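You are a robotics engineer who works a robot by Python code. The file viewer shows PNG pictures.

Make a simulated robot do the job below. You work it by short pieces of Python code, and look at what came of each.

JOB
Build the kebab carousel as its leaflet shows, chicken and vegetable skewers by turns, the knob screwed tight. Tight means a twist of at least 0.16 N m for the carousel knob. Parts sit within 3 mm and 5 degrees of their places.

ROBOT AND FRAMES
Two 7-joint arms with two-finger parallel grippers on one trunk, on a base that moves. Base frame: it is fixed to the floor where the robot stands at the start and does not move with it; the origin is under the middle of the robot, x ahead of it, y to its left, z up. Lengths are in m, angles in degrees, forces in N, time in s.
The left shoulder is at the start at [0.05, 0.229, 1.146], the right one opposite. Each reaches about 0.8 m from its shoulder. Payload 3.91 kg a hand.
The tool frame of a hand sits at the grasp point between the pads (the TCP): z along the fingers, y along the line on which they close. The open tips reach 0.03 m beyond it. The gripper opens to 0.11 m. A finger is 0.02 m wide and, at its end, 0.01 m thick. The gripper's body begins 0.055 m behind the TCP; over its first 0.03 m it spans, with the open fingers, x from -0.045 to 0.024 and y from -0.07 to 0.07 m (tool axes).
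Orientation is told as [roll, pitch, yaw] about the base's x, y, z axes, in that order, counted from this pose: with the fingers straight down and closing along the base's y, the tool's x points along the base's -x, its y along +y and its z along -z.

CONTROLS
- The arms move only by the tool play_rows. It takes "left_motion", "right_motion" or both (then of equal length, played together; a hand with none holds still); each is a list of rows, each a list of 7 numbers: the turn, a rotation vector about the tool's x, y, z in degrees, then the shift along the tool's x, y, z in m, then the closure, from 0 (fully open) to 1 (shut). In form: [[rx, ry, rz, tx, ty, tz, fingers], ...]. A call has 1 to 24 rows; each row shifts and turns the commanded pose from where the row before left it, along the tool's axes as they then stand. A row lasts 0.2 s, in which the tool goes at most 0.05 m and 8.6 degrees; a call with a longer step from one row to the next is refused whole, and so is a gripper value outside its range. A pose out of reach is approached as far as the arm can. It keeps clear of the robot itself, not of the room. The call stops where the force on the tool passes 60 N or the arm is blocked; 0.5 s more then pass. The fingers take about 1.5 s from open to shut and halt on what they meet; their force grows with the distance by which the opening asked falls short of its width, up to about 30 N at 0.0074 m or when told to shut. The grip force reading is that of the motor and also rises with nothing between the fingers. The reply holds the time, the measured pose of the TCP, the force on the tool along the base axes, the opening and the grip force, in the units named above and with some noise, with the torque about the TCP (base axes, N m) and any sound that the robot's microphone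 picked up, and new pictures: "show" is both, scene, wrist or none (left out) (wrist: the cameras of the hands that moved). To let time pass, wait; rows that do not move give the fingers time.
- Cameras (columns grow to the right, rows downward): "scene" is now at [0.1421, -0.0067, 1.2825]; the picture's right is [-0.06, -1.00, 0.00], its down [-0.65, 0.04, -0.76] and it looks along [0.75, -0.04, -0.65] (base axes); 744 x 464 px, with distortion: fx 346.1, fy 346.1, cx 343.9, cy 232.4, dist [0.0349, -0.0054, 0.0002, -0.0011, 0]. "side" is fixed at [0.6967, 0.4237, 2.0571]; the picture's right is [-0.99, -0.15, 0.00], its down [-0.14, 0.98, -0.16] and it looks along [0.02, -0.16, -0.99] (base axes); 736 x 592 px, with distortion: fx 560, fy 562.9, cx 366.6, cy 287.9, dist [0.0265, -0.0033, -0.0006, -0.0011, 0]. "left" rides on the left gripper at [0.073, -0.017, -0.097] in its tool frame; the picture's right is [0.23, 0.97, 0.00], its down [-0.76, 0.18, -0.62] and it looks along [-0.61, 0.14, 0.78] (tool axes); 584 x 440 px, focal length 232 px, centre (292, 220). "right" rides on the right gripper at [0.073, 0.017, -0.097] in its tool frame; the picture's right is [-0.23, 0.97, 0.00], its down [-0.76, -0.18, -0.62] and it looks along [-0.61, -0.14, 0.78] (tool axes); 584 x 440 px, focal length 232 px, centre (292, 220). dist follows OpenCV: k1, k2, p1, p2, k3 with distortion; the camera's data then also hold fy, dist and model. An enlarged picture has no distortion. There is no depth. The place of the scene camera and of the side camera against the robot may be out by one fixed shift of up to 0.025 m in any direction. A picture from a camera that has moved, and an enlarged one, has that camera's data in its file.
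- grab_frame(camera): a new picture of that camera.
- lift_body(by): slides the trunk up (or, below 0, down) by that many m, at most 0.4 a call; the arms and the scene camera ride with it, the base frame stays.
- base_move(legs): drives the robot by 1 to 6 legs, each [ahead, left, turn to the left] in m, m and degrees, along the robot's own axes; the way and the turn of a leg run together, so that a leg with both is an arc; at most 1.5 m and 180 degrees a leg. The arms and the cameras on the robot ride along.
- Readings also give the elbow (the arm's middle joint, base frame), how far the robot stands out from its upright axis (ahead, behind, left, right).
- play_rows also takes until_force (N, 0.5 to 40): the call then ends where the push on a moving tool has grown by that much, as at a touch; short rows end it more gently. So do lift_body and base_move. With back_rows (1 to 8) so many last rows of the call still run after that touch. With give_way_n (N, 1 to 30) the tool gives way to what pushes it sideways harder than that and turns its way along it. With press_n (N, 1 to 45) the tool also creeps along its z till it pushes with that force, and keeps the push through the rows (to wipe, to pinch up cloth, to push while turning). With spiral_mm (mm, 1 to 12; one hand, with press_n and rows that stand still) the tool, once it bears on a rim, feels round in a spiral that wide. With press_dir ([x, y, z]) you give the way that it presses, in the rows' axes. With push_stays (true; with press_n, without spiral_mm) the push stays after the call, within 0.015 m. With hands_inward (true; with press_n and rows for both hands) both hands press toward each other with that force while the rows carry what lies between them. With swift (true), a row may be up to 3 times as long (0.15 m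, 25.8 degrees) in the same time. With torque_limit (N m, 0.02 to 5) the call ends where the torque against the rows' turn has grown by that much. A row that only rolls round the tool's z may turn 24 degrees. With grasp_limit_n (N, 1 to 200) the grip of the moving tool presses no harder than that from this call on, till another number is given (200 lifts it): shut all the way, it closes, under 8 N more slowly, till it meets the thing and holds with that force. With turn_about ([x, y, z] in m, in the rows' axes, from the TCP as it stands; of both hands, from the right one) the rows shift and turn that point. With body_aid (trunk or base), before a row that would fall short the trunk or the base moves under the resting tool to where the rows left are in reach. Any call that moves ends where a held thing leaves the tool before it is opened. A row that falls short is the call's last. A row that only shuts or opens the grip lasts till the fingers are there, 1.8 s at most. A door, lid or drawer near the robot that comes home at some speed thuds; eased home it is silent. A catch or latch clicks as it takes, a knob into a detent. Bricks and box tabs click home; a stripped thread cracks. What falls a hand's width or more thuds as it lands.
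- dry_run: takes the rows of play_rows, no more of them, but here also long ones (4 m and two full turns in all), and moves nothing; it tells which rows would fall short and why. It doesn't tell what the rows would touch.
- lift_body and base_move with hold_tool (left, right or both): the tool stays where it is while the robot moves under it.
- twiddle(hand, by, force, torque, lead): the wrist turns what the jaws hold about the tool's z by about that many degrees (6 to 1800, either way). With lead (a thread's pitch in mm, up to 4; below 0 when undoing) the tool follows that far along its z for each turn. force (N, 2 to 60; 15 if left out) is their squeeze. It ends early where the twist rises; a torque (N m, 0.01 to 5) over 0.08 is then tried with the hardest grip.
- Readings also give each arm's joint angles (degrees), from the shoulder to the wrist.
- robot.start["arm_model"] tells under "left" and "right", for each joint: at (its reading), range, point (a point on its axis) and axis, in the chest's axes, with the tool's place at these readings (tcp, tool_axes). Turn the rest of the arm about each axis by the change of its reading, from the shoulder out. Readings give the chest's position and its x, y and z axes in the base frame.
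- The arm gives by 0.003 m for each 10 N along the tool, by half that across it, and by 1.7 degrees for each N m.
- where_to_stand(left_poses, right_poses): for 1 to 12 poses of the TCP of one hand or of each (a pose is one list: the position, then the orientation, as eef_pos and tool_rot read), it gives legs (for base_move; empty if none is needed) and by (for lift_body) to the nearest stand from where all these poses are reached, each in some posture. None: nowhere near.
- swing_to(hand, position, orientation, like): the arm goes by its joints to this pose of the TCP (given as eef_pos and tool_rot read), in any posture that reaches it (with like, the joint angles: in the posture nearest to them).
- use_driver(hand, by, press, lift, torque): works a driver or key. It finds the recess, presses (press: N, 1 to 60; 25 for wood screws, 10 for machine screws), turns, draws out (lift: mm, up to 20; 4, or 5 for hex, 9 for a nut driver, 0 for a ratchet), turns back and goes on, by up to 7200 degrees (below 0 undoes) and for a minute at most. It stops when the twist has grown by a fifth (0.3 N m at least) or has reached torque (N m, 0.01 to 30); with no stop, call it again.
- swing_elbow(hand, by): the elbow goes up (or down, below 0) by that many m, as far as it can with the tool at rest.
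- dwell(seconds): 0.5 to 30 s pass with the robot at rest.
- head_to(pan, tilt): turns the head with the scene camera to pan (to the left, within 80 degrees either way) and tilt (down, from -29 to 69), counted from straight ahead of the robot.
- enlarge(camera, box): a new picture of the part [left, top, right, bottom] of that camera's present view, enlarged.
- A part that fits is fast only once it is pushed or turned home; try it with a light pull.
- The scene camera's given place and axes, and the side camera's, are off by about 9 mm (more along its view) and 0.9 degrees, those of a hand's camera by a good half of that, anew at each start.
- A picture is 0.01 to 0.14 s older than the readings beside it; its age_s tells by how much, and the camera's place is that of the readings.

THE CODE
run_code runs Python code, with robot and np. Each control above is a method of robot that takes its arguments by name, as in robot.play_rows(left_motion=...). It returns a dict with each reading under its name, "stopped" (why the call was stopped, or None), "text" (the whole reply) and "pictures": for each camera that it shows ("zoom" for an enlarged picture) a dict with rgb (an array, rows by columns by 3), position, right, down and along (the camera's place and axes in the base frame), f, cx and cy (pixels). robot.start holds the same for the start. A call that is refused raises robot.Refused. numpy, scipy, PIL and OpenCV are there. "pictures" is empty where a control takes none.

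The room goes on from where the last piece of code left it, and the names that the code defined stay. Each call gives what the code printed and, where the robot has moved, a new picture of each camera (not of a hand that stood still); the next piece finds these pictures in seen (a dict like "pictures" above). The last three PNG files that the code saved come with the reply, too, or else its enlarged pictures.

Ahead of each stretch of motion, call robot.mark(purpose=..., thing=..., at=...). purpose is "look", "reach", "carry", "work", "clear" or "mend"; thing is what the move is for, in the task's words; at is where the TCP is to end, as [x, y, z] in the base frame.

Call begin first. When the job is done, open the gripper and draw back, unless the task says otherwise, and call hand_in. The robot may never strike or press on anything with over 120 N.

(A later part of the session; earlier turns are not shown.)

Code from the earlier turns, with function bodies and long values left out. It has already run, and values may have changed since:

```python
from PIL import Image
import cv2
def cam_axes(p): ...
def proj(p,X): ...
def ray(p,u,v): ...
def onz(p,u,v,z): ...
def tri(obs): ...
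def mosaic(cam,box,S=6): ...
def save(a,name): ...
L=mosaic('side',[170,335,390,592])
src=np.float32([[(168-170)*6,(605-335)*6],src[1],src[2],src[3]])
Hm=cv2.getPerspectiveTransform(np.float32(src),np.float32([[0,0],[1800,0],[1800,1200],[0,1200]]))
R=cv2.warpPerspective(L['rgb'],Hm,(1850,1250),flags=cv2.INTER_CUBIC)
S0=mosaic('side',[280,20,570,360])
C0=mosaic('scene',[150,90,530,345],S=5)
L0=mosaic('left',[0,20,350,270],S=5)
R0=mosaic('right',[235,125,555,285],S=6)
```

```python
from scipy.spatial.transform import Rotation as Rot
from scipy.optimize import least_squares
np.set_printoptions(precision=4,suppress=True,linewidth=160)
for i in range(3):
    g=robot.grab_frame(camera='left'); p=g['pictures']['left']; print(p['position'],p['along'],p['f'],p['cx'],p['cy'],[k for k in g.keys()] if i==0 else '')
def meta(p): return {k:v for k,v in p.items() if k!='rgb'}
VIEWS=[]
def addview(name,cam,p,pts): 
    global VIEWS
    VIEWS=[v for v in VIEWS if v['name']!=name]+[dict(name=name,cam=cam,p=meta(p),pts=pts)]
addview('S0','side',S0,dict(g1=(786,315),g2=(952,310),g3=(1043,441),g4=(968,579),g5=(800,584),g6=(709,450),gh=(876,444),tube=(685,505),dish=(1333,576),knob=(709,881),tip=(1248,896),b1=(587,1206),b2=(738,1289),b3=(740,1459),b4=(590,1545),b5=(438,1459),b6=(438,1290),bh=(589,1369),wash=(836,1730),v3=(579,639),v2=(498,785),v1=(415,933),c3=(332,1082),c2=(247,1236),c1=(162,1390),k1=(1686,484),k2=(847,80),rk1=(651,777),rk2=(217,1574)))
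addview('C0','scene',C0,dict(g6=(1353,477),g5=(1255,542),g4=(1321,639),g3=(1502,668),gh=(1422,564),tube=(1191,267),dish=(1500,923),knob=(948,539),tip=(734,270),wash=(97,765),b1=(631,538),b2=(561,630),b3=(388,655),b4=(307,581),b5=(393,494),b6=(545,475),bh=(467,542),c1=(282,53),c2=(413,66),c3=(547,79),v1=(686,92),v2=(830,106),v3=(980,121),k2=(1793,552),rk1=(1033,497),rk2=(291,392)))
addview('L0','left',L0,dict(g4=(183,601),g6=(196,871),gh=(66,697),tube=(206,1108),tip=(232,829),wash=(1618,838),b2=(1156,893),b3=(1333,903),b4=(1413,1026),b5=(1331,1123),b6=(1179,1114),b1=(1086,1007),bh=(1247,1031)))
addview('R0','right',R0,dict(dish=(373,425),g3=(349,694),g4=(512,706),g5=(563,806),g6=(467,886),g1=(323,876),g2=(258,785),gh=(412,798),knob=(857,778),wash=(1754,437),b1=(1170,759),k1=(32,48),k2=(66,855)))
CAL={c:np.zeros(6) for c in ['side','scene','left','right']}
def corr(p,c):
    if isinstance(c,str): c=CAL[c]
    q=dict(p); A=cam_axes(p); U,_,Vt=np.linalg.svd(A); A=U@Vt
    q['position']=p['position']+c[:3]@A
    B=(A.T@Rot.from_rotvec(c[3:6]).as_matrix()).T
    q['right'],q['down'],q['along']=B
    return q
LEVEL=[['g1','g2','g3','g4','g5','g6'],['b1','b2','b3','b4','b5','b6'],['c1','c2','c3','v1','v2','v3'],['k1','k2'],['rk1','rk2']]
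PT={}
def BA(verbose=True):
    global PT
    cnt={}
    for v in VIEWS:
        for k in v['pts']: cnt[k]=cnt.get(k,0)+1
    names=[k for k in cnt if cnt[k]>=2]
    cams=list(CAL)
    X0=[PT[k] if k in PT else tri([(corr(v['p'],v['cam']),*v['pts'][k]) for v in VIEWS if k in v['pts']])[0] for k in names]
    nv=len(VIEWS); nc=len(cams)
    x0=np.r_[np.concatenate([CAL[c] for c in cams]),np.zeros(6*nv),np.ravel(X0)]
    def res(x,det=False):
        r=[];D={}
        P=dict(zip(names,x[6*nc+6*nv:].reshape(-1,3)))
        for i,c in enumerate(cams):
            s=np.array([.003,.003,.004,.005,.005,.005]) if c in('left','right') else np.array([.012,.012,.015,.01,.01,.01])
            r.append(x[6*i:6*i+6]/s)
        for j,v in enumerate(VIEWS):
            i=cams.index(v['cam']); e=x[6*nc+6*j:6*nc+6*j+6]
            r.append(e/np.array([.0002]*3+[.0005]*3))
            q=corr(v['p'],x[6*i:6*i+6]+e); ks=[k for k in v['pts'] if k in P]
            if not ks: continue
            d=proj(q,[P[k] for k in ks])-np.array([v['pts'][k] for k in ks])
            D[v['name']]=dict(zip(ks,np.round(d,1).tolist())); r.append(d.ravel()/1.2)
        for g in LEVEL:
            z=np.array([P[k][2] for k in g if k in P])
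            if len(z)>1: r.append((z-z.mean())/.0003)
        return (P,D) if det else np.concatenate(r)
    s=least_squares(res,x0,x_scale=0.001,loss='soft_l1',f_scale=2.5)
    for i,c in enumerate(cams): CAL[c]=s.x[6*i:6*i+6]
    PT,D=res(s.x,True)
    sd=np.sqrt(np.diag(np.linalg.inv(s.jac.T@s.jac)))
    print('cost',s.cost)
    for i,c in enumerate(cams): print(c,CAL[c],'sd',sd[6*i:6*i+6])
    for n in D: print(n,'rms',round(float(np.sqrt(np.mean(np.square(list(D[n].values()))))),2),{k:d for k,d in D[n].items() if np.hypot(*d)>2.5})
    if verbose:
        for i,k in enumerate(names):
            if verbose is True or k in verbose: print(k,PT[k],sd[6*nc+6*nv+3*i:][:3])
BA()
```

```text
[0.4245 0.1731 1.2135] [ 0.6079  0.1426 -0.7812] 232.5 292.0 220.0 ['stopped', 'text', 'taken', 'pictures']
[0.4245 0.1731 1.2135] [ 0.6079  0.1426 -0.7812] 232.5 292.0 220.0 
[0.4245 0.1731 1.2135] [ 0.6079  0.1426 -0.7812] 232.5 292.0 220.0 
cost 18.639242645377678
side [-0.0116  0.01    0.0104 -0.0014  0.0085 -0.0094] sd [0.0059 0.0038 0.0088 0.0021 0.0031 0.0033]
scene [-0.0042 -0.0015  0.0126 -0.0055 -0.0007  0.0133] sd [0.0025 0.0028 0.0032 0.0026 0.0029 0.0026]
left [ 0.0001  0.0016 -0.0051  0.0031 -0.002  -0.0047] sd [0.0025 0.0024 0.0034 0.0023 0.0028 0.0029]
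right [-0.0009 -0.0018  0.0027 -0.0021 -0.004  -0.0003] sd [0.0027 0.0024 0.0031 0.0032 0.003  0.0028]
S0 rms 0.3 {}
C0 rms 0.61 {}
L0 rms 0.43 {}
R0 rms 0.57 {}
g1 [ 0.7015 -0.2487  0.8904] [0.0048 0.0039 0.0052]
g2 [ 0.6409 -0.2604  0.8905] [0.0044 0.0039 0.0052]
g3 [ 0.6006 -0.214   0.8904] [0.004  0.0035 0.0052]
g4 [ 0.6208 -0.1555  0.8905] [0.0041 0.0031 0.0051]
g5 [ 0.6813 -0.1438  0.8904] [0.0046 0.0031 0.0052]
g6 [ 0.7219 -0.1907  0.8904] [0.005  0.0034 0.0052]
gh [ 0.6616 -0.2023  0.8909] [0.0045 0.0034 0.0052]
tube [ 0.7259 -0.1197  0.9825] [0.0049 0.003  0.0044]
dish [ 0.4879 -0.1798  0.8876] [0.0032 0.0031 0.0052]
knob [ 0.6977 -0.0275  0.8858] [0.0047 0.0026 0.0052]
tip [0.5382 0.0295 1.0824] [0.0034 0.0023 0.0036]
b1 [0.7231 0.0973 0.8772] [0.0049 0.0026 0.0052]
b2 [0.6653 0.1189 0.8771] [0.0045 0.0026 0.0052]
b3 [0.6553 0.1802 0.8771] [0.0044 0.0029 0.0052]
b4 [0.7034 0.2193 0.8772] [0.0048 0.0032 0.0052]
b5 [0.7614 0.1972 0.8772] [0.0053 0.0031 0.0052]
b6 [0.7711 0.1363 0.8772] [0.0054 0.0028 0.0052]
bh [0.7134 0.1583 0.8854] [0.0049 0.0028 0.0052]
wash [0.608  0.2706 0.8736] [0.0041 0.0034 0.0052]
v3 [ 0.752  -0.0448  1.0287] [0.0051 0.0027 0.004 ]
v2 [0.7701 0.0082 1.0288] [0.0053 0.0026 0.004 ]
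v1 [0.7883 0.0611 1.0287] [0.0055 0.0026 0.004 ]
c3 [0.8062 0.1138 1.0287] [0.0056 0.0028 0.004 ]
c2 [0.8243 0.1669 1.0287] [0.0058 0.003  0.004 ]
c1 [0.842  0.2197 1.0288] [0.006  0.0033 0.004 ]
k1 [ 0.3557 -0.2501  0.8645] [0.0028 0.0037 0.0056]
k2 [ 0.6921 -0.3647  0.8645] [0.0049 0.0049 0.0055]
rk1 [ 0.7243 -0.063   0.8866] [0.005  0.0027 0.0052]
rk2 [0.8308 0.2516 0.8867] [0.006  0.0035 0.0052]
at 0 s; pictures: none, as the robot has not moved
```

```python
from PIL import ImageDraw
def ortho(p,cam,c,half,px=500,grid=0.005):
    q=corr(p,cam); c=np.array(c,float)
    s=np.linspace(half,-half,px); Y,X=np.meshgrid(s,s)   # up = +x, left = +y
    W=np.c_[c[0]+X.ravel(),c[1]+Y.ravel(),np.full(px*px,c[2])]
    uv=proj(q,W).astype(np.float32).reshape(px,px,2)
    im=cv2.remap(p['rgb'],uv[...,0],uv[...,1],cv2.INTER_CUBIC)
    if grid:
        o=im.copy()
        for g in np.arange(-int(half/grid),int(half/grid)+1):
            k=int(round((half-g*grid)/(2*half)*(px-1))); col=(0,255,255) if g==0 else (0,0,255)
            cv2.line(o,(k,0),(k,px),col,1); cv2.line(o,(0,k),(px,k),col,1)
        im=cv2.addWeighted(im,.65,o,.35,0)
    return im
t=[ortho(S0,'side',PT[k],0.02,400) for k in ['dish','gh','g4','tube','bh','b2','wash','knob']]
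t+=[ortho(S0,'side',PT['tip']-[0,0,.2],.02,400),ortho(L0,'left',PT['tip'],.02,400),ortho(S0,'side',PT['v2']-[0,0,.035],.02,400),ortho(S0,'side',PT['c2']-[0,0,.035],.02,400)]
save(np.vstack([np.hstack(t[:4]),np.hstack(t[4:8]),np.hstack(t[8:])]),'o.png')
def zat(p,cam,u,v,xy):
    q=corr(p,cam); d=ray(q,u,v); t=np.dot(np.array(xy[:2])-q['position'][:2],d[:2])/np.dot(d[:2],d[:2]); return q['position']+t*d
for n,uv in dict(tip=(734,270),thr=(739,326),hex=(742,341),foot=(795,857)).items(): print(n,zat(C0,'scene',*uv,PT['tip']))
for n,uv in dict(tip=(980,121),top=(980,219),foot=(981,461)).items(): print(n,zat(C0,'scene',*uv,PT['v3']))
for n,uv in dict(tip=(547,79),top=(562,175),foot=(601,407)).items(): print(n,zat(C0,'scene',*uv,PT['c3']))
a=robot.enlarge(camera='side',box=[590,0,736,125])['pictures']['zoom']; save(a,'rh.png')
a=robot.enlarge(camera='scene',box=[0,0,290,180])['pictures']['zoom']; save(a,'lh.png')
```

```text
tip [0.5382 0.0295 1.0824]
thr [0.5381 0.0298 1.0675]
hex [0.5382 0.0294 1.0634]
foot [0.5381 0.0304 0.8807]
tip [ 0.752  -0.0448  1.0287]
top [ 0.752  -0.0445  0.9917]
foot [ 0.752  -0.0442  0.8863]
tip [0.8062 0.1139 1.0286]
top [0.8061 0.1145 0.9911]
foot [0.806  0.115  0.8874]
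at 0 s; pictures: o.png, rh.png, lh.png
```

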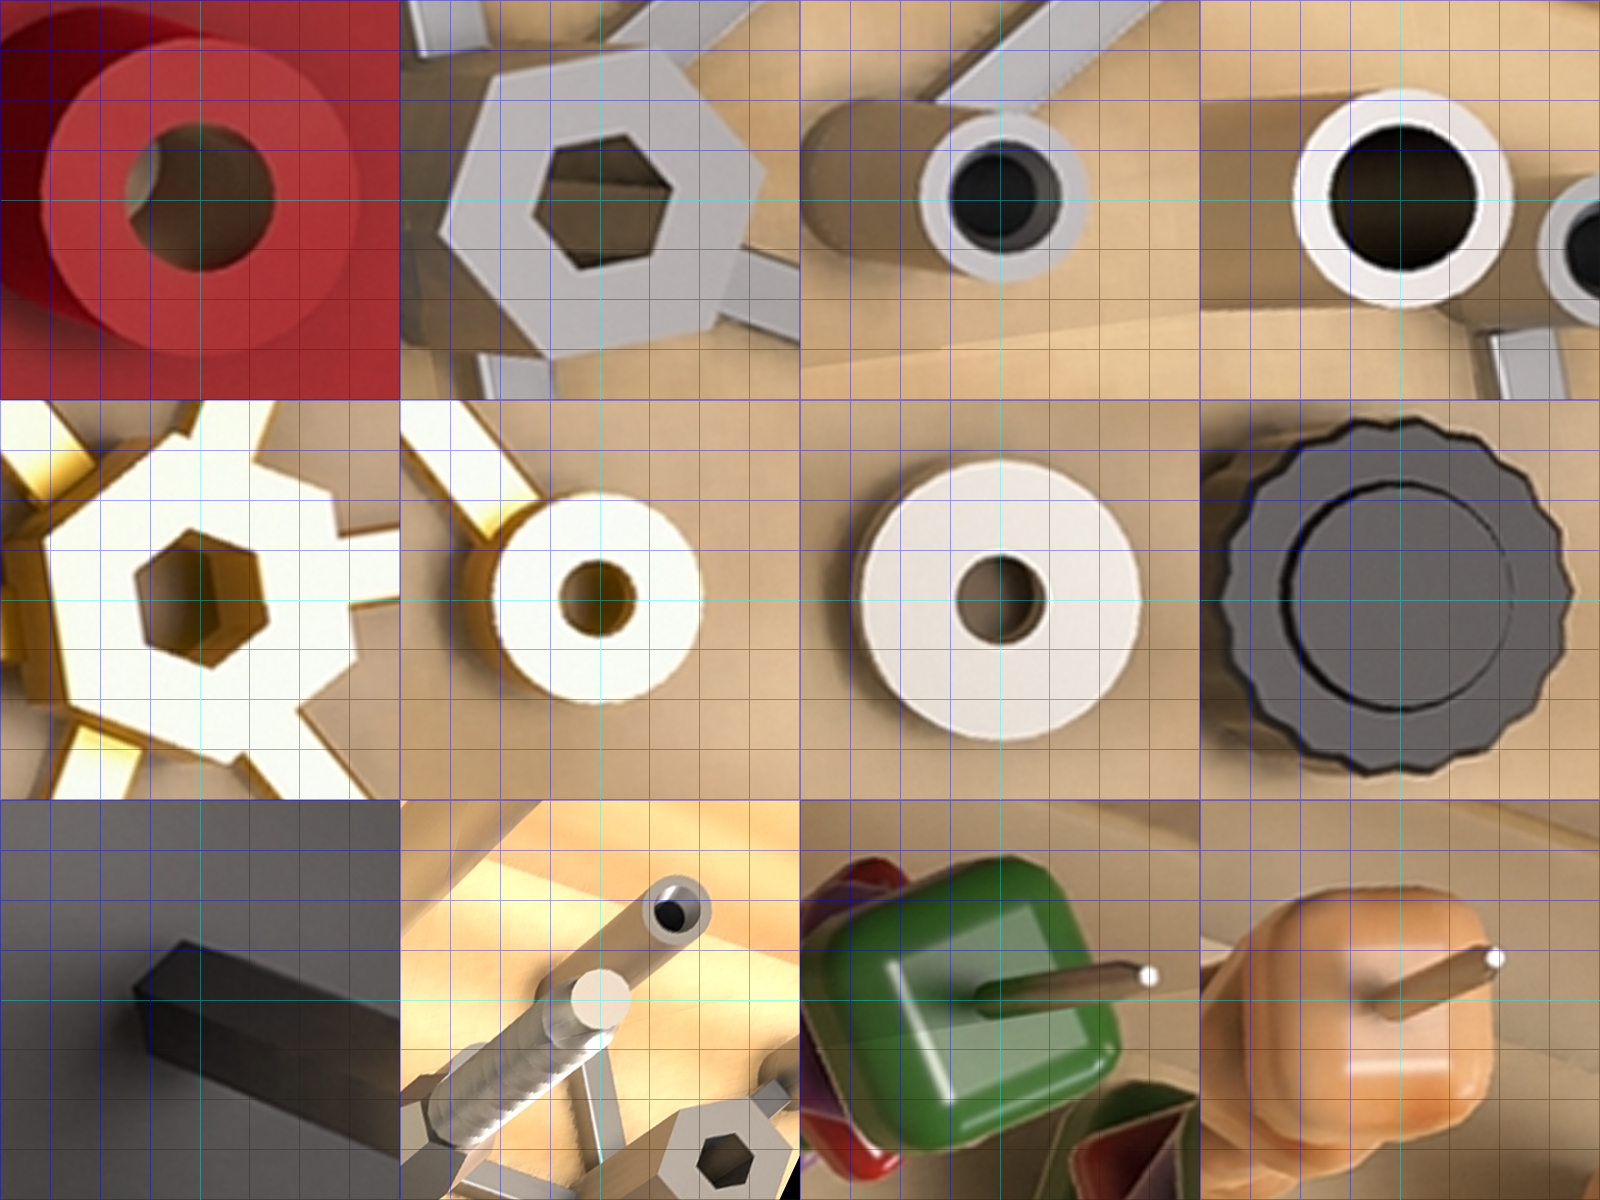

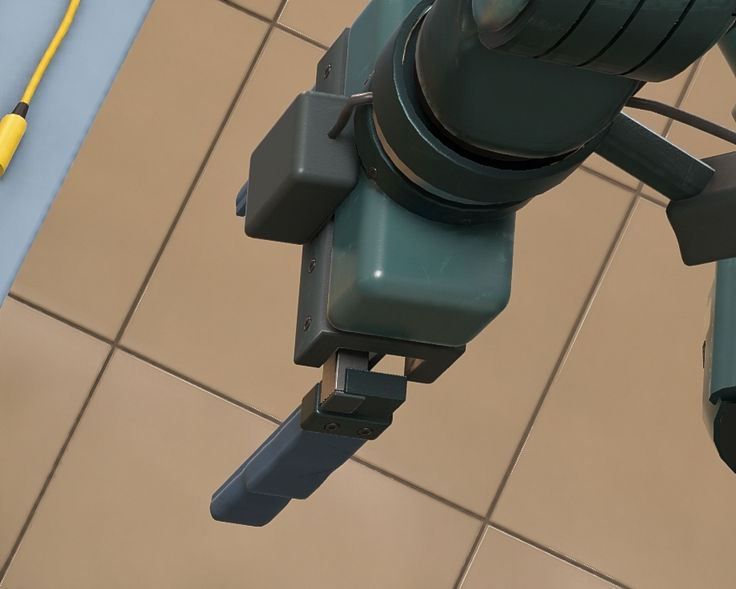

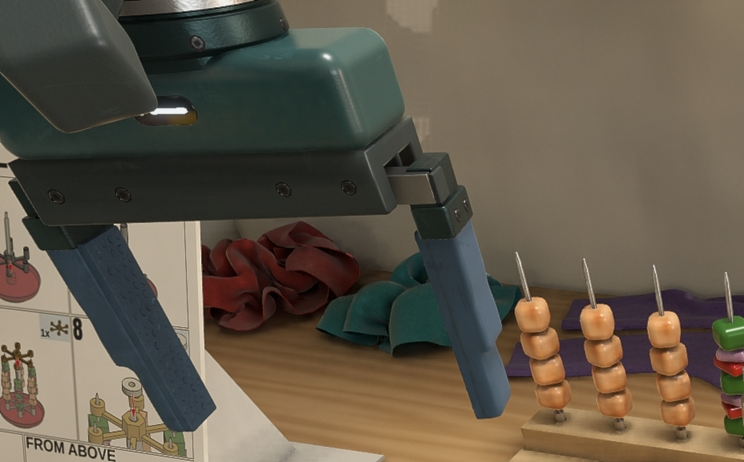

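```python
sc=corr(robot.start['pictures']['scene'],'scene'); sd_=corr(robot.start['pictures']['side'],'side')
ZB=0.8645
nT=PT['k2']-PT['k1']; nT[2]=0; nT/=np.linalg.norm(nT); tT=np.array([-nT[1],nT[0],0]); print('table normal',nT,np.degrees(np.arctan2(nT[1],nT[0])))
cC=corr(C0,'scene')
w=[onz(cC,*uv,ZB-0.012)@nT for uv in [(1150,205),(1500,243),(1880,285)]]; print('wall',w)
for uv in [(170,0),(0,272)]:
    d=ray(sd_,*uv); t=(np.mean(w)-sd_['position']@nT)/(d@nT); X=sd_['position']+t*d; print('shelf at wall',X)
for uv in [(378,0),(210,290),(35,590)]: Y=onz(sd_,*uv,X[2]-.02); print('shelf front',Y,Y@nT)
for uv in [(580,73),(322,590)]: Y=onz(sd_,*uv,ZB-.012); print('table edge',Y,Y@nT)
print('skewers',PT['c1']@nT,PT['c1']@tT,PT['v3']@tT,'shaft',PT['tip']@nT,PT['tip']@tT)
for uv in [(379,386),(278,581)]: print('leaflet foot',onz(sd_,*uv,ZB-.012))
print('leaflet top',tri([(sd_,301,344),(sc,79,40)]))
print('foot',onz(sd_,544,325,0.05))
# hexagon's turn
def hexdraw(p,cam,c,yaw,zs,af=0.012,crop=None,S=3):
    q=corr(p,cam); R=af/np.sqrt(3)
    cc=proj(q,[c[0],c[1],np.mean(zs)])[0]; h=crop
    x0,y0=int(cc[0]-h),int(cc[1]-h)
    im=cv2.warpAffine(p['rgb'],np.float32([[S,0,-x0*S],[0,S,-y0*S]]),(2*h*S,2*h*S),flags=cv2.INTER_CUBIC)
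    im=(255*(im/255.)**.6).astype(np.uint8)
    for k in range(6):
        a=np.radians(yaw+60*k)
        for z in zs:
            uv=(proj(q,[c[0]+R*np.cos(a),c[1]+R*np.sin(a),z])[0]-[x0,y0])*S
            cv2.circle(im,tuple(np.round(uv).astype(int).tolist()),2,(255,0,0),-1)
    return im
t=[hexdraw(p,c,PT['tip'],19,zs,crop=h,S=S) for zs in ([1.0634,1.055],[.8807,.888]) for p,c,h,S in [(L0,'left',75,4),(C0,'scene',50,6),(S0,'side',30,10)]]
save(np.vstack([np.hstack(t[:3]),np.hstack(t[3:])]),'o.png')
```

```text
table normal [ 0.9466 -0.3224  0.    ] -18.80636882517628
wall [np.float64(1.050221654048449), np.float64(1.0485738379753178), np.float64(1.0460796028010468)]
shelf at wall [ 1.0802 -0.0798  1.265 ]
shelf at wall [1.2316 0.3646 1.2563]
shelf front [ 0.7719 -0.1533  1.2363] 0.7800801609068095
shelf front [0.9436 0.3417 1.2363] 0.7830593347669407
shelf front [1.0891 0.7686 1.2363] 0.7831332728515039
table edge [ 0.3179 -0.3251  0.8525] 0.40574006768596216
table edge [0.7189 0.8481 0.8525] 0.40707879596026086
skewers 0.7262444240608616 0.479440386491638 0.20000809433472969 shaft 0.49990362133229693 0.20145124226870967
leaflet foot [0.6672 0.4422 0.8525]
leaflet foot [0.8074 0.8448 0.8525]
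leaflet top (array([0.8148, 0.388 , 1.1349]), [0.0066, 0.0066])
foot [0.0896 0.1454 0.05  ]
at 0 s; pictures: o.png
```

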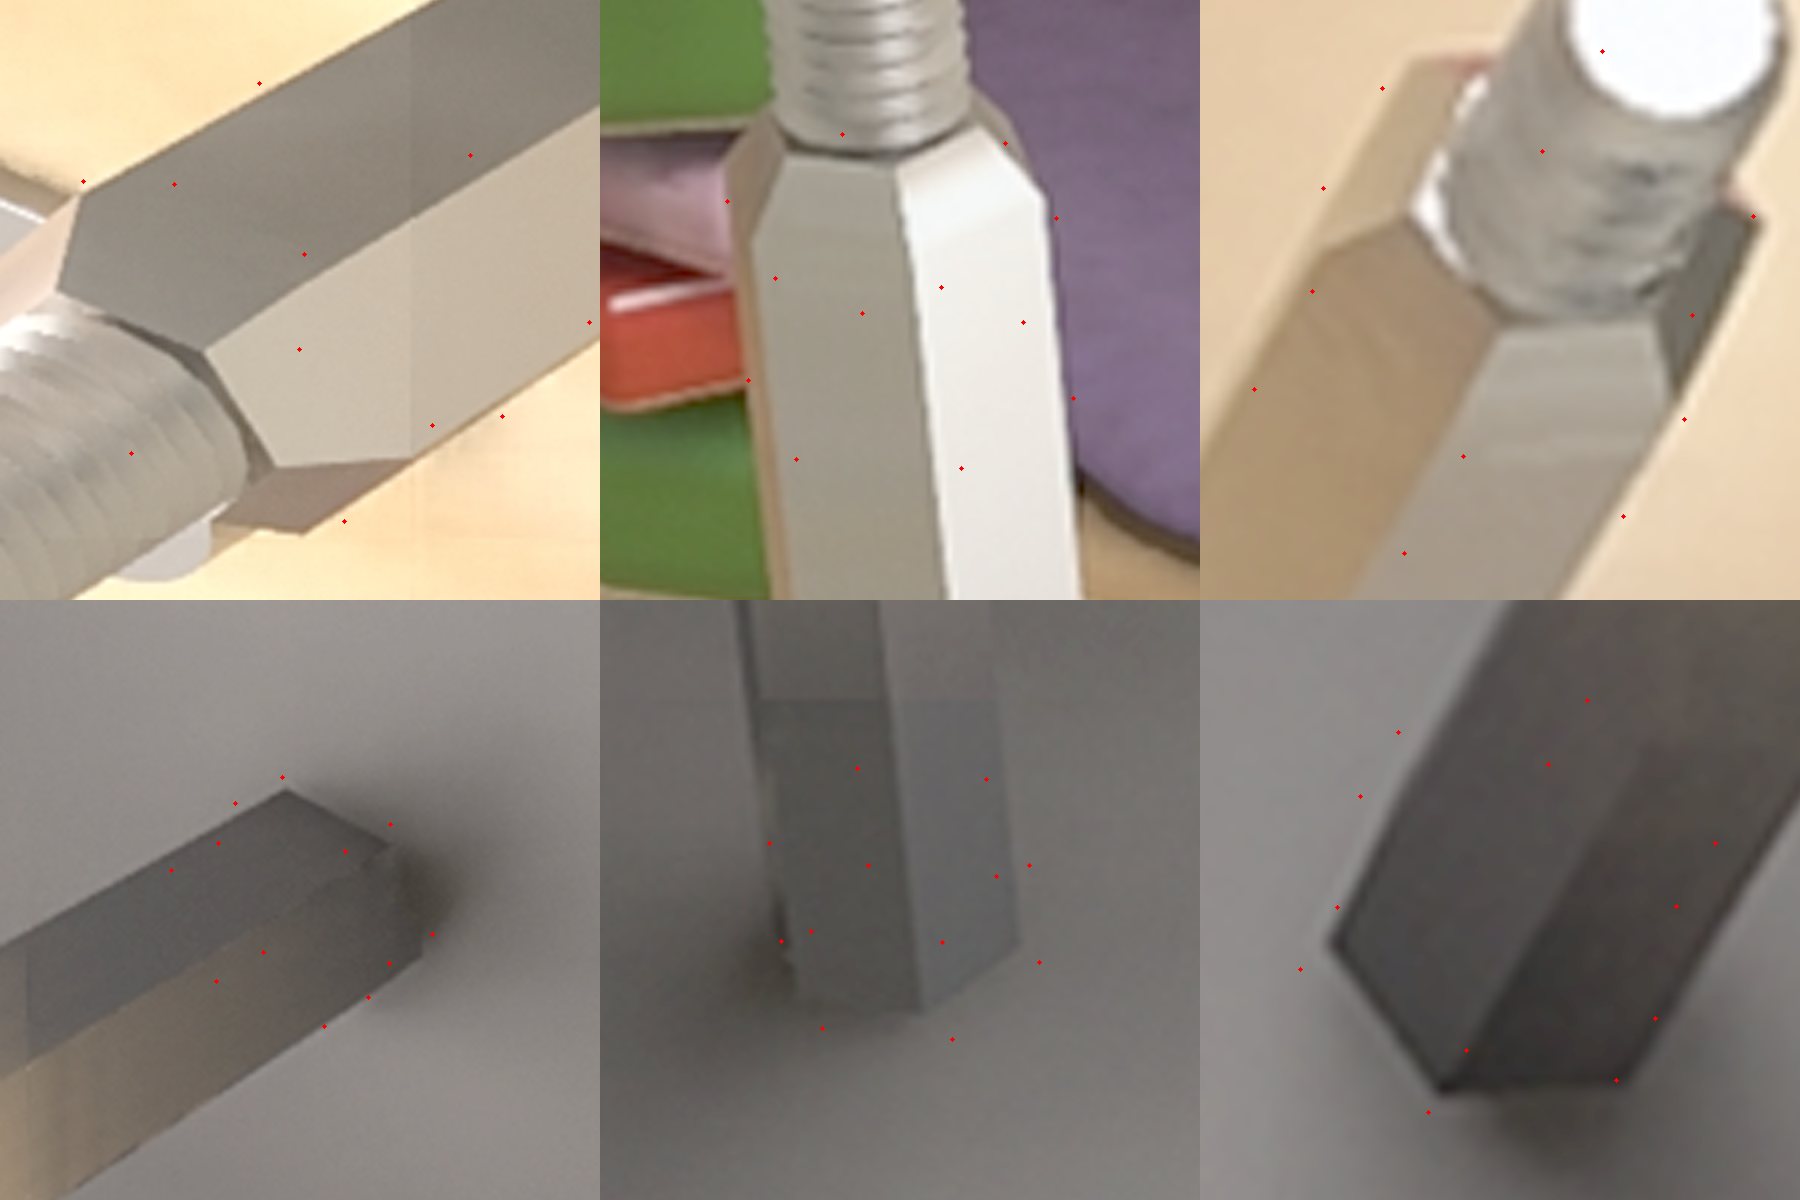

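```python
def cropuv(p,cam,zs,h,S,pts,ox,oy):
    q=corr(p,cam); c=PT['tip']; cc=proj(q,[c[0],c[1],np.mean(zs)])[0]; x0,y0=int(cc[0]-h),int(cc[1]-h)
    return [(q,(u-ox)/S+x0,(v-oy)/S+y0) for u,v in pts]
zt,zb=[1.0634,1.055],[.8807,.888]
G=[cropuv(L0,'left',zt,75,4,[(82,192),(430,2),(330,268),(598,106),(410,458),(598,337),(305,533)],0,0),
 cropuv(C0,'scene',zt,50,6,[(752,243),(780,598),(913,270),(947,598),(1047,205),(1085,598),(724,180)],600,0),
 cropuv(S0,'side',zt,30,10,[(1320,250),(1470,405),(1365,598),(1672,400),(1565,598)],1200,0),
 cropuv(L0,'left',zb,75,4,[(287,790),(392,846),(421,955)],0,600),
 cropuv(C0,'scene',zb,50,6,[(795,995),(922,1012),(1018,942)],600,600),
 cropuv(S0,'side',zb,30,10,[(1332,942),(1442,1092),(1625,1082)],1200,600)]
for g in G:
    def res(x):
        r=[]
        for q,u,v in g:
            d=ray(q,u,v)[:2]; d/=np.linalg.norm(d); n=np.array([-d[1],d[0]])
            a=np.radians(x[0]+60*np.arange(6)); V=PT['tip'][:2]+x[1]/1000/np.sqrt(3)*np.c_[np.cos(a),np.sin(a)]
            e=((V-q['position'][:2])@n)*1000+x[2]; ok=(np.c_[np.cos(a),np.sin(a)]@d)<0.55; e=e[ok]; r.append(e[np.argmin(abs(e))])
        return r
    s=least_squares(res,[12,12,0]); print(s.x,np.round(s.fun,2))
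def ang(a,b): d=PT[a]-PT[b]; return np.degrees(np.arctan2(d[1],d[0])),np.linalg.norm(d)/2
print([ang(*k) for k in [('g1','g4'),('g6','g3'),('g5','g2'),('b1','b4'),('b6','b3'),('b5','b2')]])
AM=robot.start['arm_model']
def FK(h,q):
    m=AM[h]; R=np.eye(3); t=np.zeros(3); pts=[]
    for i in range(7):
        a=np.array(m['axis'][i]); a/=np.linalg.norm(a); p=np.array(m['point'][i]); pts.append(R@p+t)
        Ri=Rot.from_rotvec(a*np.radians(q[i]-m['at'][i])).as_matrix()
        t=t+R@(p-Ri@p); R=R@Ri
    return R@np.array(m['tcp'])+t, R@np.array(m['tool_axes']).T, np.array(pts)
R0T=np.diag([-1.,1,-1])
def rpy2R(r): return Rot.from_euler('xyz',r,degrees=True).as_matrix()@R0T
def R2rpy(R): return Rot.from_matrix(R@R0T).as_euler('xyz',degrees=True)
def IK(h,p,R,chest,head,q0=None):
    C=Rot.from_euler('z',head,degrees=True).as_matrix(); p=C.T@(np.array(p)-chest); R=C.T@R
    rg=np.array(AM[h]['range']); q0=np.clip(AM[h]['at'] if q0 is None else q0,rg[:,0]+1,rg[:,1]-1); mid=rg.mean(1); hw=(rg[:,1]-rg[:,0])/2
    def res(q):
        a,b,_=FK(h,q); return np.r_[(a-p)*1000,np.degrees(Rot.from_matrix(b.T@R).as_rotvec())*3,((q-mid)/hw)**3*1.0]
    s=least_squares(res,q0,bounds=(rg[:,0],rg[:,1]),max_nfev=80)
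    return s.x,np.linalg.norm(s.fun[:6]),C@FK(h,s.x)[2][3]+chest
for h in AM:
    P=np.array(AM[h]['point']); print(h,np.linalg.norm(P[3]-P[1]),np.linalg.norm(P[5]-P[3]))
print(rpy2R([0,-45,0]))
```

```text
[12.4364 11.9278 -0.0065] [ 0.03 -0.07  0.03  0.03 -0.07  0.05 -0.01]
[10.8969 12.1892  0.1165] [ 0.06  0.1  -0.   -0.06  0.02  0.01 -0.13]
[18.0002 11.9931  0.351 ] [-0.   -0.17  0.17 -0.22  0.22]
[11.743  11.6291  0.2174] [ 0. -0. -0.]
[10.0887 11.4003  0.3124] [ 0. -0. -0.]
[13.6439 11.6614 -0.7222] [ 0.  0. -0.]
[(np.float64(-49.0947700008248), np.float64(0.06164509783602262)), (np.float64(10.873134634779237), np.float64(0.061773363274787114)), (np.float64(70.88533659129921), np.float64(0.061699672709591445)), (np.float64(-80.8256164412542), np.float64(0.06183359566309437)), (np.float64(-20.757137679340065), np.float64(0.061873913124018354)), (np.float64(39.13826375865663), np.float64(0.062006265811869396))]
left 0.3106253209253875 0.3007553823292278
right 0.31063151804026584 0.3007367785955021
[[-0.7071  0.      0.7071]
 [ 0.      1.      0.    ]
 [-0.7071  0.     -0.7071]]
at 0 s; pictures: none, as the robot has not moved
```

```python
HD=-18.8
def ori(az,tilt): return rpy2R([0,-tilt,az])
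def tcp_for(g,R,d=0.02): return np.array(g,float)-d*R[:,2]
SH=PT['tip'].copy()
def at(p,z): return np.array([p[0],p[1],z])
def cup(a,z,r=0.062): return at(SH,z)+r*np.array([np.cos(np.radians(a)),np.sin(np.radians(a)),0])
plan={'right':[('dish',at(PT['dish'],.882),0,45),('dishUp',at(SH,1.12),20,45),('dishDn',at(SH,.90),20,45),('grey',at(PT['gh'],.884),-19.1,45),('greyUp',at(SH,1.12),11.4,45),('greyDn',at(SH,.925),11.4,45),('tube',at(PT['tube'],.96),0,40),('tubeUp',at(SH,1.19),20,40),('v1',at(PT['v1'],.984),21,30),('v1u',at(PT['v1'],1.1),21,30),('v3',at(PT['v3'],.984),21,30),('vp1',cup(-18.6,1.06),21,30),('vp2',cup(221.4,1.06),21,30),('vp3',cup(101.4,1.06),21,30),('knob',at(PT['knob'],.877),0,0),('knobUp',at(SH,1.10),0,0)],
 'left':[('c1',at(PT['c1'],.98),3,30),('c3',at(PT['c3'],.98),3,30),('cp1',cup(41.4,1.06),-50,30),('cp2',cup(161.4,1.06),-50,30),('cp3',cup(281.4,1.06),-30,30),('brass',at(PT['bh'],.88),-50.8,0),('brassUp',at(SH,1.11),-48.6,0),('wash',at(PT['wash'],.876),-40,0)]}
for n_,t_,lift in [(0.10,0.20,0.0),(0.10,0.20,0.06),(0.07,0.20,0.03)]:
    ch=n_*nT+t_*tT+[0,0,1.1448+lift]; print('---',n_,t_,lift,ch)
    for h in plan:
        q=None
        for nm,g,az,ti in plan[h]:
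            R=ori(az,ti); q,e,el=IK(h,tcp_for(g,R),R,ch,HD,q); print(h,nm,np.round(q),round(e,1),np.round([el@nT,el@tT,el[2]],2))
```

```text
--- 0.1 0.2 0.0 [0.1591 0.1571 1.1448]
right dish [  37.   72.  -61.  138. -153.   56. -124.] 0.0 [ 0.23 -0.32  1.06]
right dishUp [ 114.   35.  -87.  129. -103.   67. -116.] 0.0 [ 0.39 -0.19  1.25]
right dishDn [  75.   35.  -97.  131. -151.   66. -111.] 0.0 [ 0.41 -0.19  1.07]
right grey [  81.   43.  -99.  103. -145.   61. -101.] 0.0 [ 0.39 -0.22  1.1 ]
right greyUp [ 118.   31.  -89.  129. -105.   72. -104.] 0.0 [ 0.39 -0.17  1.28]
right greyDn [  87.   29. -104.  133. -148.   73.  -94.] 0.0 [ 0.43 -0.16  1.13]
right tube [  94.   30. -100.   90. -117.   54. -127.] 0.0 [ 0.43 -0.17  1.16]
right tubeUp [ 121.   32.  -80.  117.  -86.   75. -127.] 0.0 [ 0.38 -0.18  1.29]
right v1 [  94.   -4.  -92.   52.  -94.   61. -163.] 0.0 [0.46 0.01 1.16]
right v1u [ 104.   -7.  -87.   43.  -87.   72. -168.] 0.0 [0.45 0.03 1.22]
right v3 [  94.   16.  -93.   70.  -94.   61. -164.] 0.0 [ 0.45 -0.1   1.17]
right vp1 [ 108.   29.  -92.  110.  -94.   69. -134.] 0.0 [ 0.42 -0.16  1.23]
right vp2 [ 111.   42.  -89.  133.  -93.   72. -124.] 0.0 [ 0.38 -0.22  1.23]
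right vp3 [ 114.   19.  -92.  121.  -95.   70. -113.] 0.0 [ 0.42 -0.11  1.27]
right knob [  87.    1.  -97.   50.  -88.   83. -150.] 0.0 [ 0.46 -0.01  1.13]
right knobUp [ 121.   14.  -97.   93.  -60.   90. -122.] 0.0 [ 0.41 -0.09  1.3 ]
left c1 [  98.   42.  -99.   84. -111.   74. -112.] 0.0 [0.39 0.62 1.18]
left c3 [ 101.   27. -103.   81. -109.   76. -101.] 0.0 [0.43 0.55 1.19]
left cp1 [ 110.   38.  -92.  122.  -95.   73. -124.] 0.0 [0.39 0.61 1.23]
left cp2 [ 118.   26.  -92.  133.  -94.   74. -101.] 0.0 [0.4  0.55 1.28]
left cp3 [118.  10. -98. 107. -95.  77. -92.] 0.0 [0.42 0.47 1.29]
left brass [  90.   35.  -99.   84.  -89.   80. -163.] 0.0 [0.42 0.59 1.14]
left brassUp [ 121.   15.  -96.   92.  -60.   92. -134.] 0.0 [0.41 0.49 1.3 ]
left wash [  86.   62.  -97.  119.  -97.   82. -143.] 0.0 [0.31 0.69 1.13]
--- 0.1 0.2 0.06 [0.1591 0.1571 1.2048]
right dish [  15.   64.  -47.  131. -162.   53. -130.] 0.0 [ 0.2  -0.3   1.06]
right dishUp [ 107.   35.  -92.  133. -116.   65. -111.] 0.0 [ 0.4  -0.19  1.28]
right dishDn [  61.   35.  -95.  126. -162.   63. -115.] 0.0 [ 0.38 -0.19  1.07]
right grey [  73.   41.  -99.   98. -153.   57.  -97.] 0.0 [ 0.39 -0.22  1.13]
right greyUp [ 111.   31.  -95.  133. -117.   71.  -98.] 0.0 [ 0.41 -0.17  1.3 ]
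right greyDn [  74.   30. -105.  129. -160.   72.  -97.] 0.0 [ 0.42 -0.17  1.13]
right tube [  88.   29. -102.   88. -125.   49. -124.] 0.0 [ 0.43 -0.16  1.19]
right tubeUp [ 116.   33.  -85.  124.  -95.   70. -121.] 0.0 [ 0.39 -0.18  1.33]
right v1 [  88.   -4.  -95.   51.  -98.   56. -162.] 0.0 [0.46 0.01 1.19]
right v1u [  99.   -5.  -90.   49.  -91.   66. -165.] 0.0 [0.45 0.02 1.25]
right v3 [  89.   16.  -96.   70.  -97.   55. -163.] 0.0 [ 0.45 -0.1   1.2 ]
right vp1 [ 102.   29.  -96.  113. -103.   64. -131.] 0.0 [ 0.43 -0.16  1.26]
right vp2 [ 103.   42.  -94.  136. -106.   69. -120.] 0.0 [ 0.39 -0.22  1.26]
right vp3 [ 108.   18.  -98.  123. -106.   68. -108.] 0.0 [ 0.44 -0.1   1.29]
right knob [  80.   -1.  -97.   45.  -93.   78. -152.] 0.0 [ 0.45 -0.    1.15]
right knobUp [ 114.   15.  -99.   98.  -67.   85. -119.] 0.0 [ 0.43 -0.09  1.33]
left c1 [  91.   42.  -99.   84. -117.   69. -109.] 0.0 [0.39 0.62 1.21]
left c3 [  94.   27. -103.   81. -115.   73.  -98.] 0.0 [0.44 0.55 1.22]
left cp1 [ 103.   39.  -96.  125. -106.   69. -120.] 0.0 [0.4  0.61 1.26]
left cp2 [ 111.   25.  -98.  136. -107.   72.  -94.] 0.0 [0.42 0.54 1.31]
left cp3 [ 111.    9. -102.  110. -104.   75.  -87.] 0.0 [0.44 0.46 1.31]
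left brass [  83.   33. -100.   81.  -94.   75. -164.] 0.0 [0.42 0.58 1.17]
left brassUp [ 115.   16.  -97.   97.  -67.   87. -130.] 0.0 [0.43 0.49 1.33]
left wash [  77.   60.  -97.  116. -104.   76. -143.] 0.0 [0.32 0.69 1.16]
--- 0.07 0.2 0.03 [0.1307 0.1668 1.1748]
right dish [  38.   67.  -65.  129. -154.   52. -125.] 0.0 [ 0.21 -0.31  1.07]
right dishUp [ 110.   35.  -90.  126. -109.   64. -119.] 0.0 [ 0.37 -0.19  1.26]
right dishDn [  70.   35.  -95.  124. -153.   60. -116.] 0.0 [ 0.37 -0.19  1.08]
right grey [  79.   38. -100.   93. -146.   55. -102.] 0.0 [ 0.37 -0.21  1.12]
right greyUp [ 113.   31.  -93.  127. -111.   69. -106.] 0.0 [ 0.37 -0.17  1.28]
right greyDn [  80.   30. -102.  126. -152.   68. -100.] 0.0 [ 0.39 -0.17  1.12]
right tube [  91.   26. -102.   80. -116.   48. -132.] 0.0 [ 0.41 -0.15  1.18]
right tubeUp [ 117.   32.  -84.  116.  -91.   71. -129.] 0.0 [ 0.36 -0.18  1.3 ]
right v1 [  91.   -9.  -94.   37.  -90.   58. -172.] 1.4 [0.42 0.04 1.18]
right v1u [ 100.  -10.  -87.   35.  -90.   68. -172.] 7.3 [0.42 0.05 1.23]
right v3 [  90.   12.  -92.   59.  -93.   59. -171.] 0.0 [ 0.43 -0.07  1.17]
right vp1 [ 104.   27.  -94.  105.  -97.   66. -138.] 0.0 [ 0.4  -0.15  1.24]
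right vp2 [ 106.   41.  -92.  129.  -99.   70. -128.] 0.0 [ 0.36 -0.22  1.24]
right vp3 [ 110.   19.  -95.  117. -100.   68. -116.] 0.0 [ 0.4  -0.11  1.27]
right knob [  82.   -8.  -94.   29.  -92.   82. -162.] 0.0 [0.42 0.04 1.13]
right knobUp [ 116.   13.  -99.   89.  -64.   89. -126.] 0.0 [ 0.4  -0.08  1.31]
left c1 [  94.   38.  -99.   75. -112.   70. -115.] 0.0 [0.38 0.6  1.19]
left c3 [  96.   23. -102.   71. -111.   73. -105.] 0.0 [0.41 0.53 1.2 ]
left cp1 [ 106.   37.  -94.  118. -100.   70. -127.] 0.0 [0.37 0.6  1.24]
left cp2 [ 113.   27.  -96.  130. -101.   72. -104.] 0.0 [0.38 0.55 1.28]
left cp3 [ 113.   10. -100.  103. -100.   75.  -95.] 0.0 [0.41 0.46 1.29]
left brass [  85.   30.  -99.   73.  -91.   79. -169.] 0.0 [0.4  0.57 1.15]
left brassUp [ 117.   14.  -97.   88.  -64.   90. -137.] 0.0 [0.39 0.48 1.31]
left wash [  83.   57.  -98.  111.  -99.   78. -147.] 0.0 [0.3  0.68 1.15]
at 0 s; pictures: none, as the robot has not moved
```

```python
robot.mark(purpose='reach',thing='red dish',at=(0.423*nT+0.052*tT+[0,0,1.175]).tolist())
ST=robot.base_move(legs=[[0.1345,0.182,-18.8]])
print(ST['text'])
```

```text
t: 2.5
left_eef_pos: [0.6966, 0.1759, 1.1162]
left_tool_rot: [0.1, 0.1, -18.6]
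left_force: [0.9, 0.4, -0.3]
left_ft_torque: [0.04, 0.03, -0.01]
left_grip_width: 0.1101
left_finger_force: 0.0
left_joint angles: [101.8, 36.3, -78.0, 84.7, -81.8, 109.6, -129.0]
left_elbow: [0.5819, 0.4352, 1.2034]
right_eef_pos: [0.4182, -0.0861, 1.1762]
right_tool_rot: [0.1, 0.0, -18.8]
right_force: [0.1, -0.2, 0.5]
right_ft_torque: [-0.02, 0.01, -0.01]
right_grip_width: 0.1101
right_finger_force: 0.0
right_joint angles: [107.3, 40.0, -64.3, 116.1, -59.2, 115.2, -93.7]
right_elbow: [0.3002, -0.3274, 1.2299]
trunk travel left (down, up): [-0.366, 0.137]
robot x, y, heading: [0.1623, 0.1577, -19.0]
stands out: [0.546, 0.295, 0.465, 0.483]
chest position: [0.1651, 0.1564, 1.1452]
chest axes: [[0.9466, -0.3224, -0.0002], [0.3224, 0.9466, -0.0001], [0.0002, 0.0, 1.0]]
head pan, tilt: [-3.4, 40.9]
at 3 s; pictures: scene, right, left, side
```

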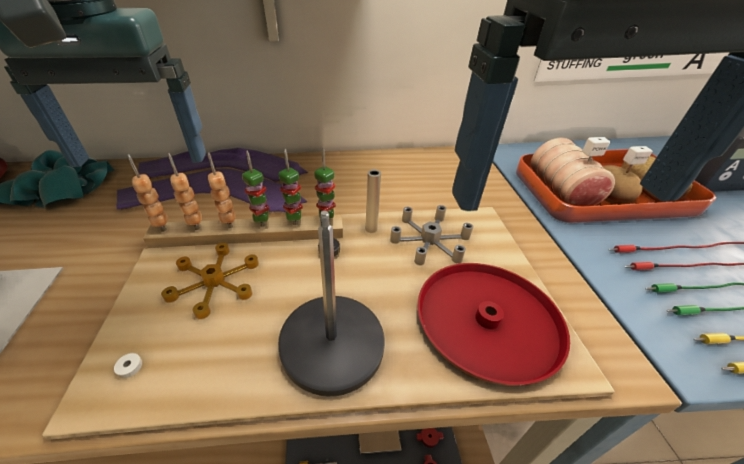

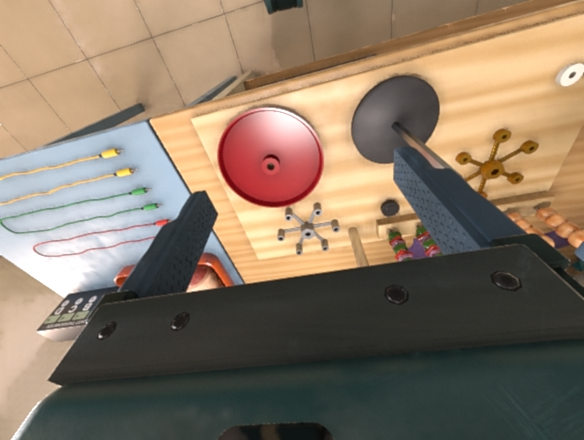

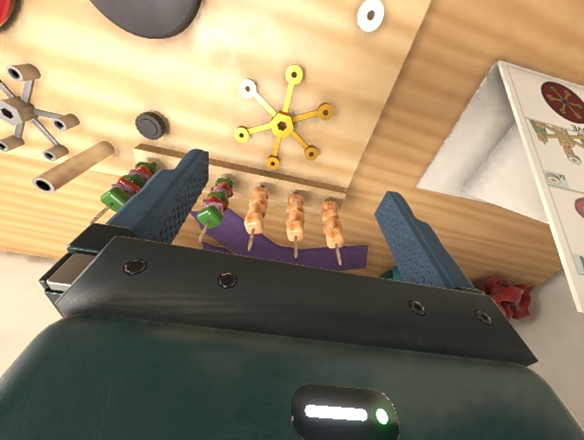

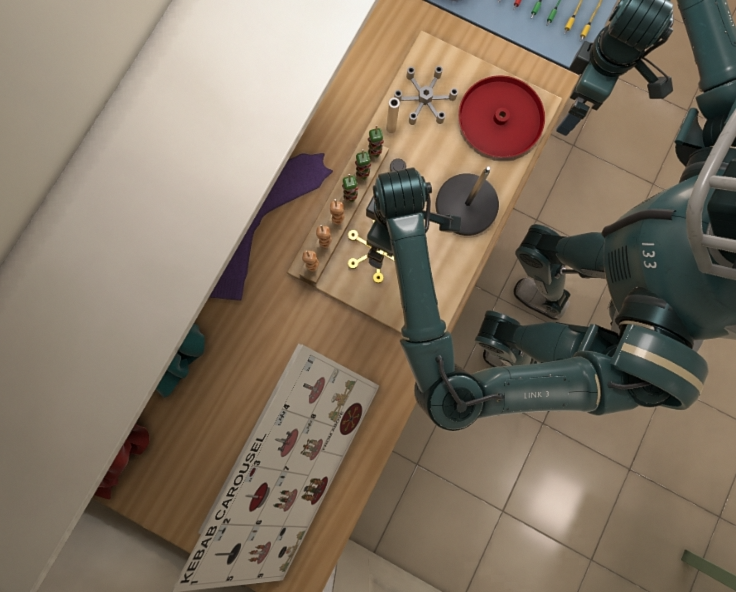

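```python
from scipy.ndimage import map_coordinates, gaussian_filter
from scipy.optimize import minimize
def circ(r,n=72):
    a=np.linspace(0,2*np.pi,n,endpoint=False); N=np.c_[np.cos(a),np.sin(a)]; return r*N,N
def hexa(af,yaw,n=10):
    P=[];N=[]
    for k in range(6):
        a=np.radians(yaw+60*k); nn=np.array([np.cos(a),np.sin(a)]); tt=np.array([-nn[1],nn[0]])
        for s in np.linspace(-.8,.8,n): P.append(nn*af/2+tt*s*af/2/np.sqrt(3)); N.append(nn)
    return np.array(P),np.array(N)
def join(*s): return np.vstack([a for a,b in s]),np.vstack([b for a,b in s])
SHP={'dish':join(circ(.0074),circ(.016)),'gh':join(hexa(.0127,10.9),hexa(.0288,10.9)),'bh':join(hexa(.0127,39.2),hexa(.0288,39.2)),'tube':join(circ(.0074),circ(.011)),'wash':join(circ(.0045),circ(.014)),'tip':circ(.003),'knob':circ(.0113)}
for i in range(1,7): SHP['g%d'%i]=join(circ(.0057),circ(.0085)); SHP['b%d'%i]=join(circ(.0038),circ(.0105))
def fitshape(p,cam,c,shape,search=0.004):
    P,N=shape; half=np.abs(P).max()+search+.002; px=int(2*half/0.0001)+1
    im=ortho(p,cam,c,half,px,0); f=np.sqrt(im.astype(float)); res=2*half/(px-1)
    gx=-np.stack([gaussian_filter(f[...,k],1.8,order=(1,0)) for k in range(3)]); gy=-np.stack([gaussian_filter(f[...,k],1.8,order=(0,1)) for k in range(3)])
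    def score(O):
        O=np.atleast_2d(O); Q=P[None]+O[:,None]; co=[(half-Q[...,0])/res,(half-Q[...,1])/res]
        g=np.sqrt(sum((map_coordinates(gx[k],co,order=1)*N[:,0]+map_coordinates(gy[k],co,order=1)*N[:,1])**2 for k in range(3)))
        return np.sqrt(g).mean(1)
    s=np.arange(-search,search+1e-9,.0002); O=np.array(np.meshgrid(s,s)).reshape(2,-1).T
    o=O[np.argmax(score(O))]; s=np.arange(-.0002,.00021,.00002); O=o+np.array(np.meshgrid(s,s)).reshape(2,-1).T; sc_=score(O); o=O[np.argmax(sc_)]
    X=np.array(c,float)+[o[0],o[1],0]
    vis=cv2.resize(im,(200,200),interpolation=cv2.INTER_AREA)
    for a in (P+o)[::3]: cv2.circle(vis,(int(round((half-a[1])/(2*half)*199)),int(round((half-a[0])/(2*half)*199))),1,(0,255,0),-1)
    return X,tuple(proj(corr(p,cam),X)[0]),vis,sc_.max()
def sheet(t,n=8):
    t=list(t); t+= [np.zeros_like(t[0])]*((-len(t))%n if len(t)>n else 0)
    return np.vstack([np.hstack(t[i:i+n]) for i in range(0,len(t),n)])
def autoview(name,cam,p,keys,extra={},search=.004):
    pts=dict(extra);t=[]
    for k in keys:
        X,uv,vis,s=fitshape(p,cam,PT[k],SHP[k],search); pts[k]=uv
        cv2.putText(vis,name+' '+k,(2,14),0,.5,(0,0,255),1); t.append(vis)
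    addview(name,cam,p,pts); return t
C1=mosaic('scene',[100,135,520,400],S=5)
R1=mosaic('right',[250,55,584,265],S=6)
L1=mosaic('left',[0,0,400,275],S=6)
gs=['g%d'%i for i in range(1,7)]+['gh']; bs=['b%d'%i for i in range(1,7)]+['bh']
t=autoview('C1','scene',C1,gs+bs+['dish','tube','wash','tip'])+autoview('R1','right',R1,gs+['b1','b2','b3','b4','b5','bh','dish','wash'])+autoview('L1','left',L1,['g4','g5','g6','gh']+bs+['tube','wash','knob'])
save(sheet(t,9),'o.png')
```

```text
at 3 s; pictures: o.png
```

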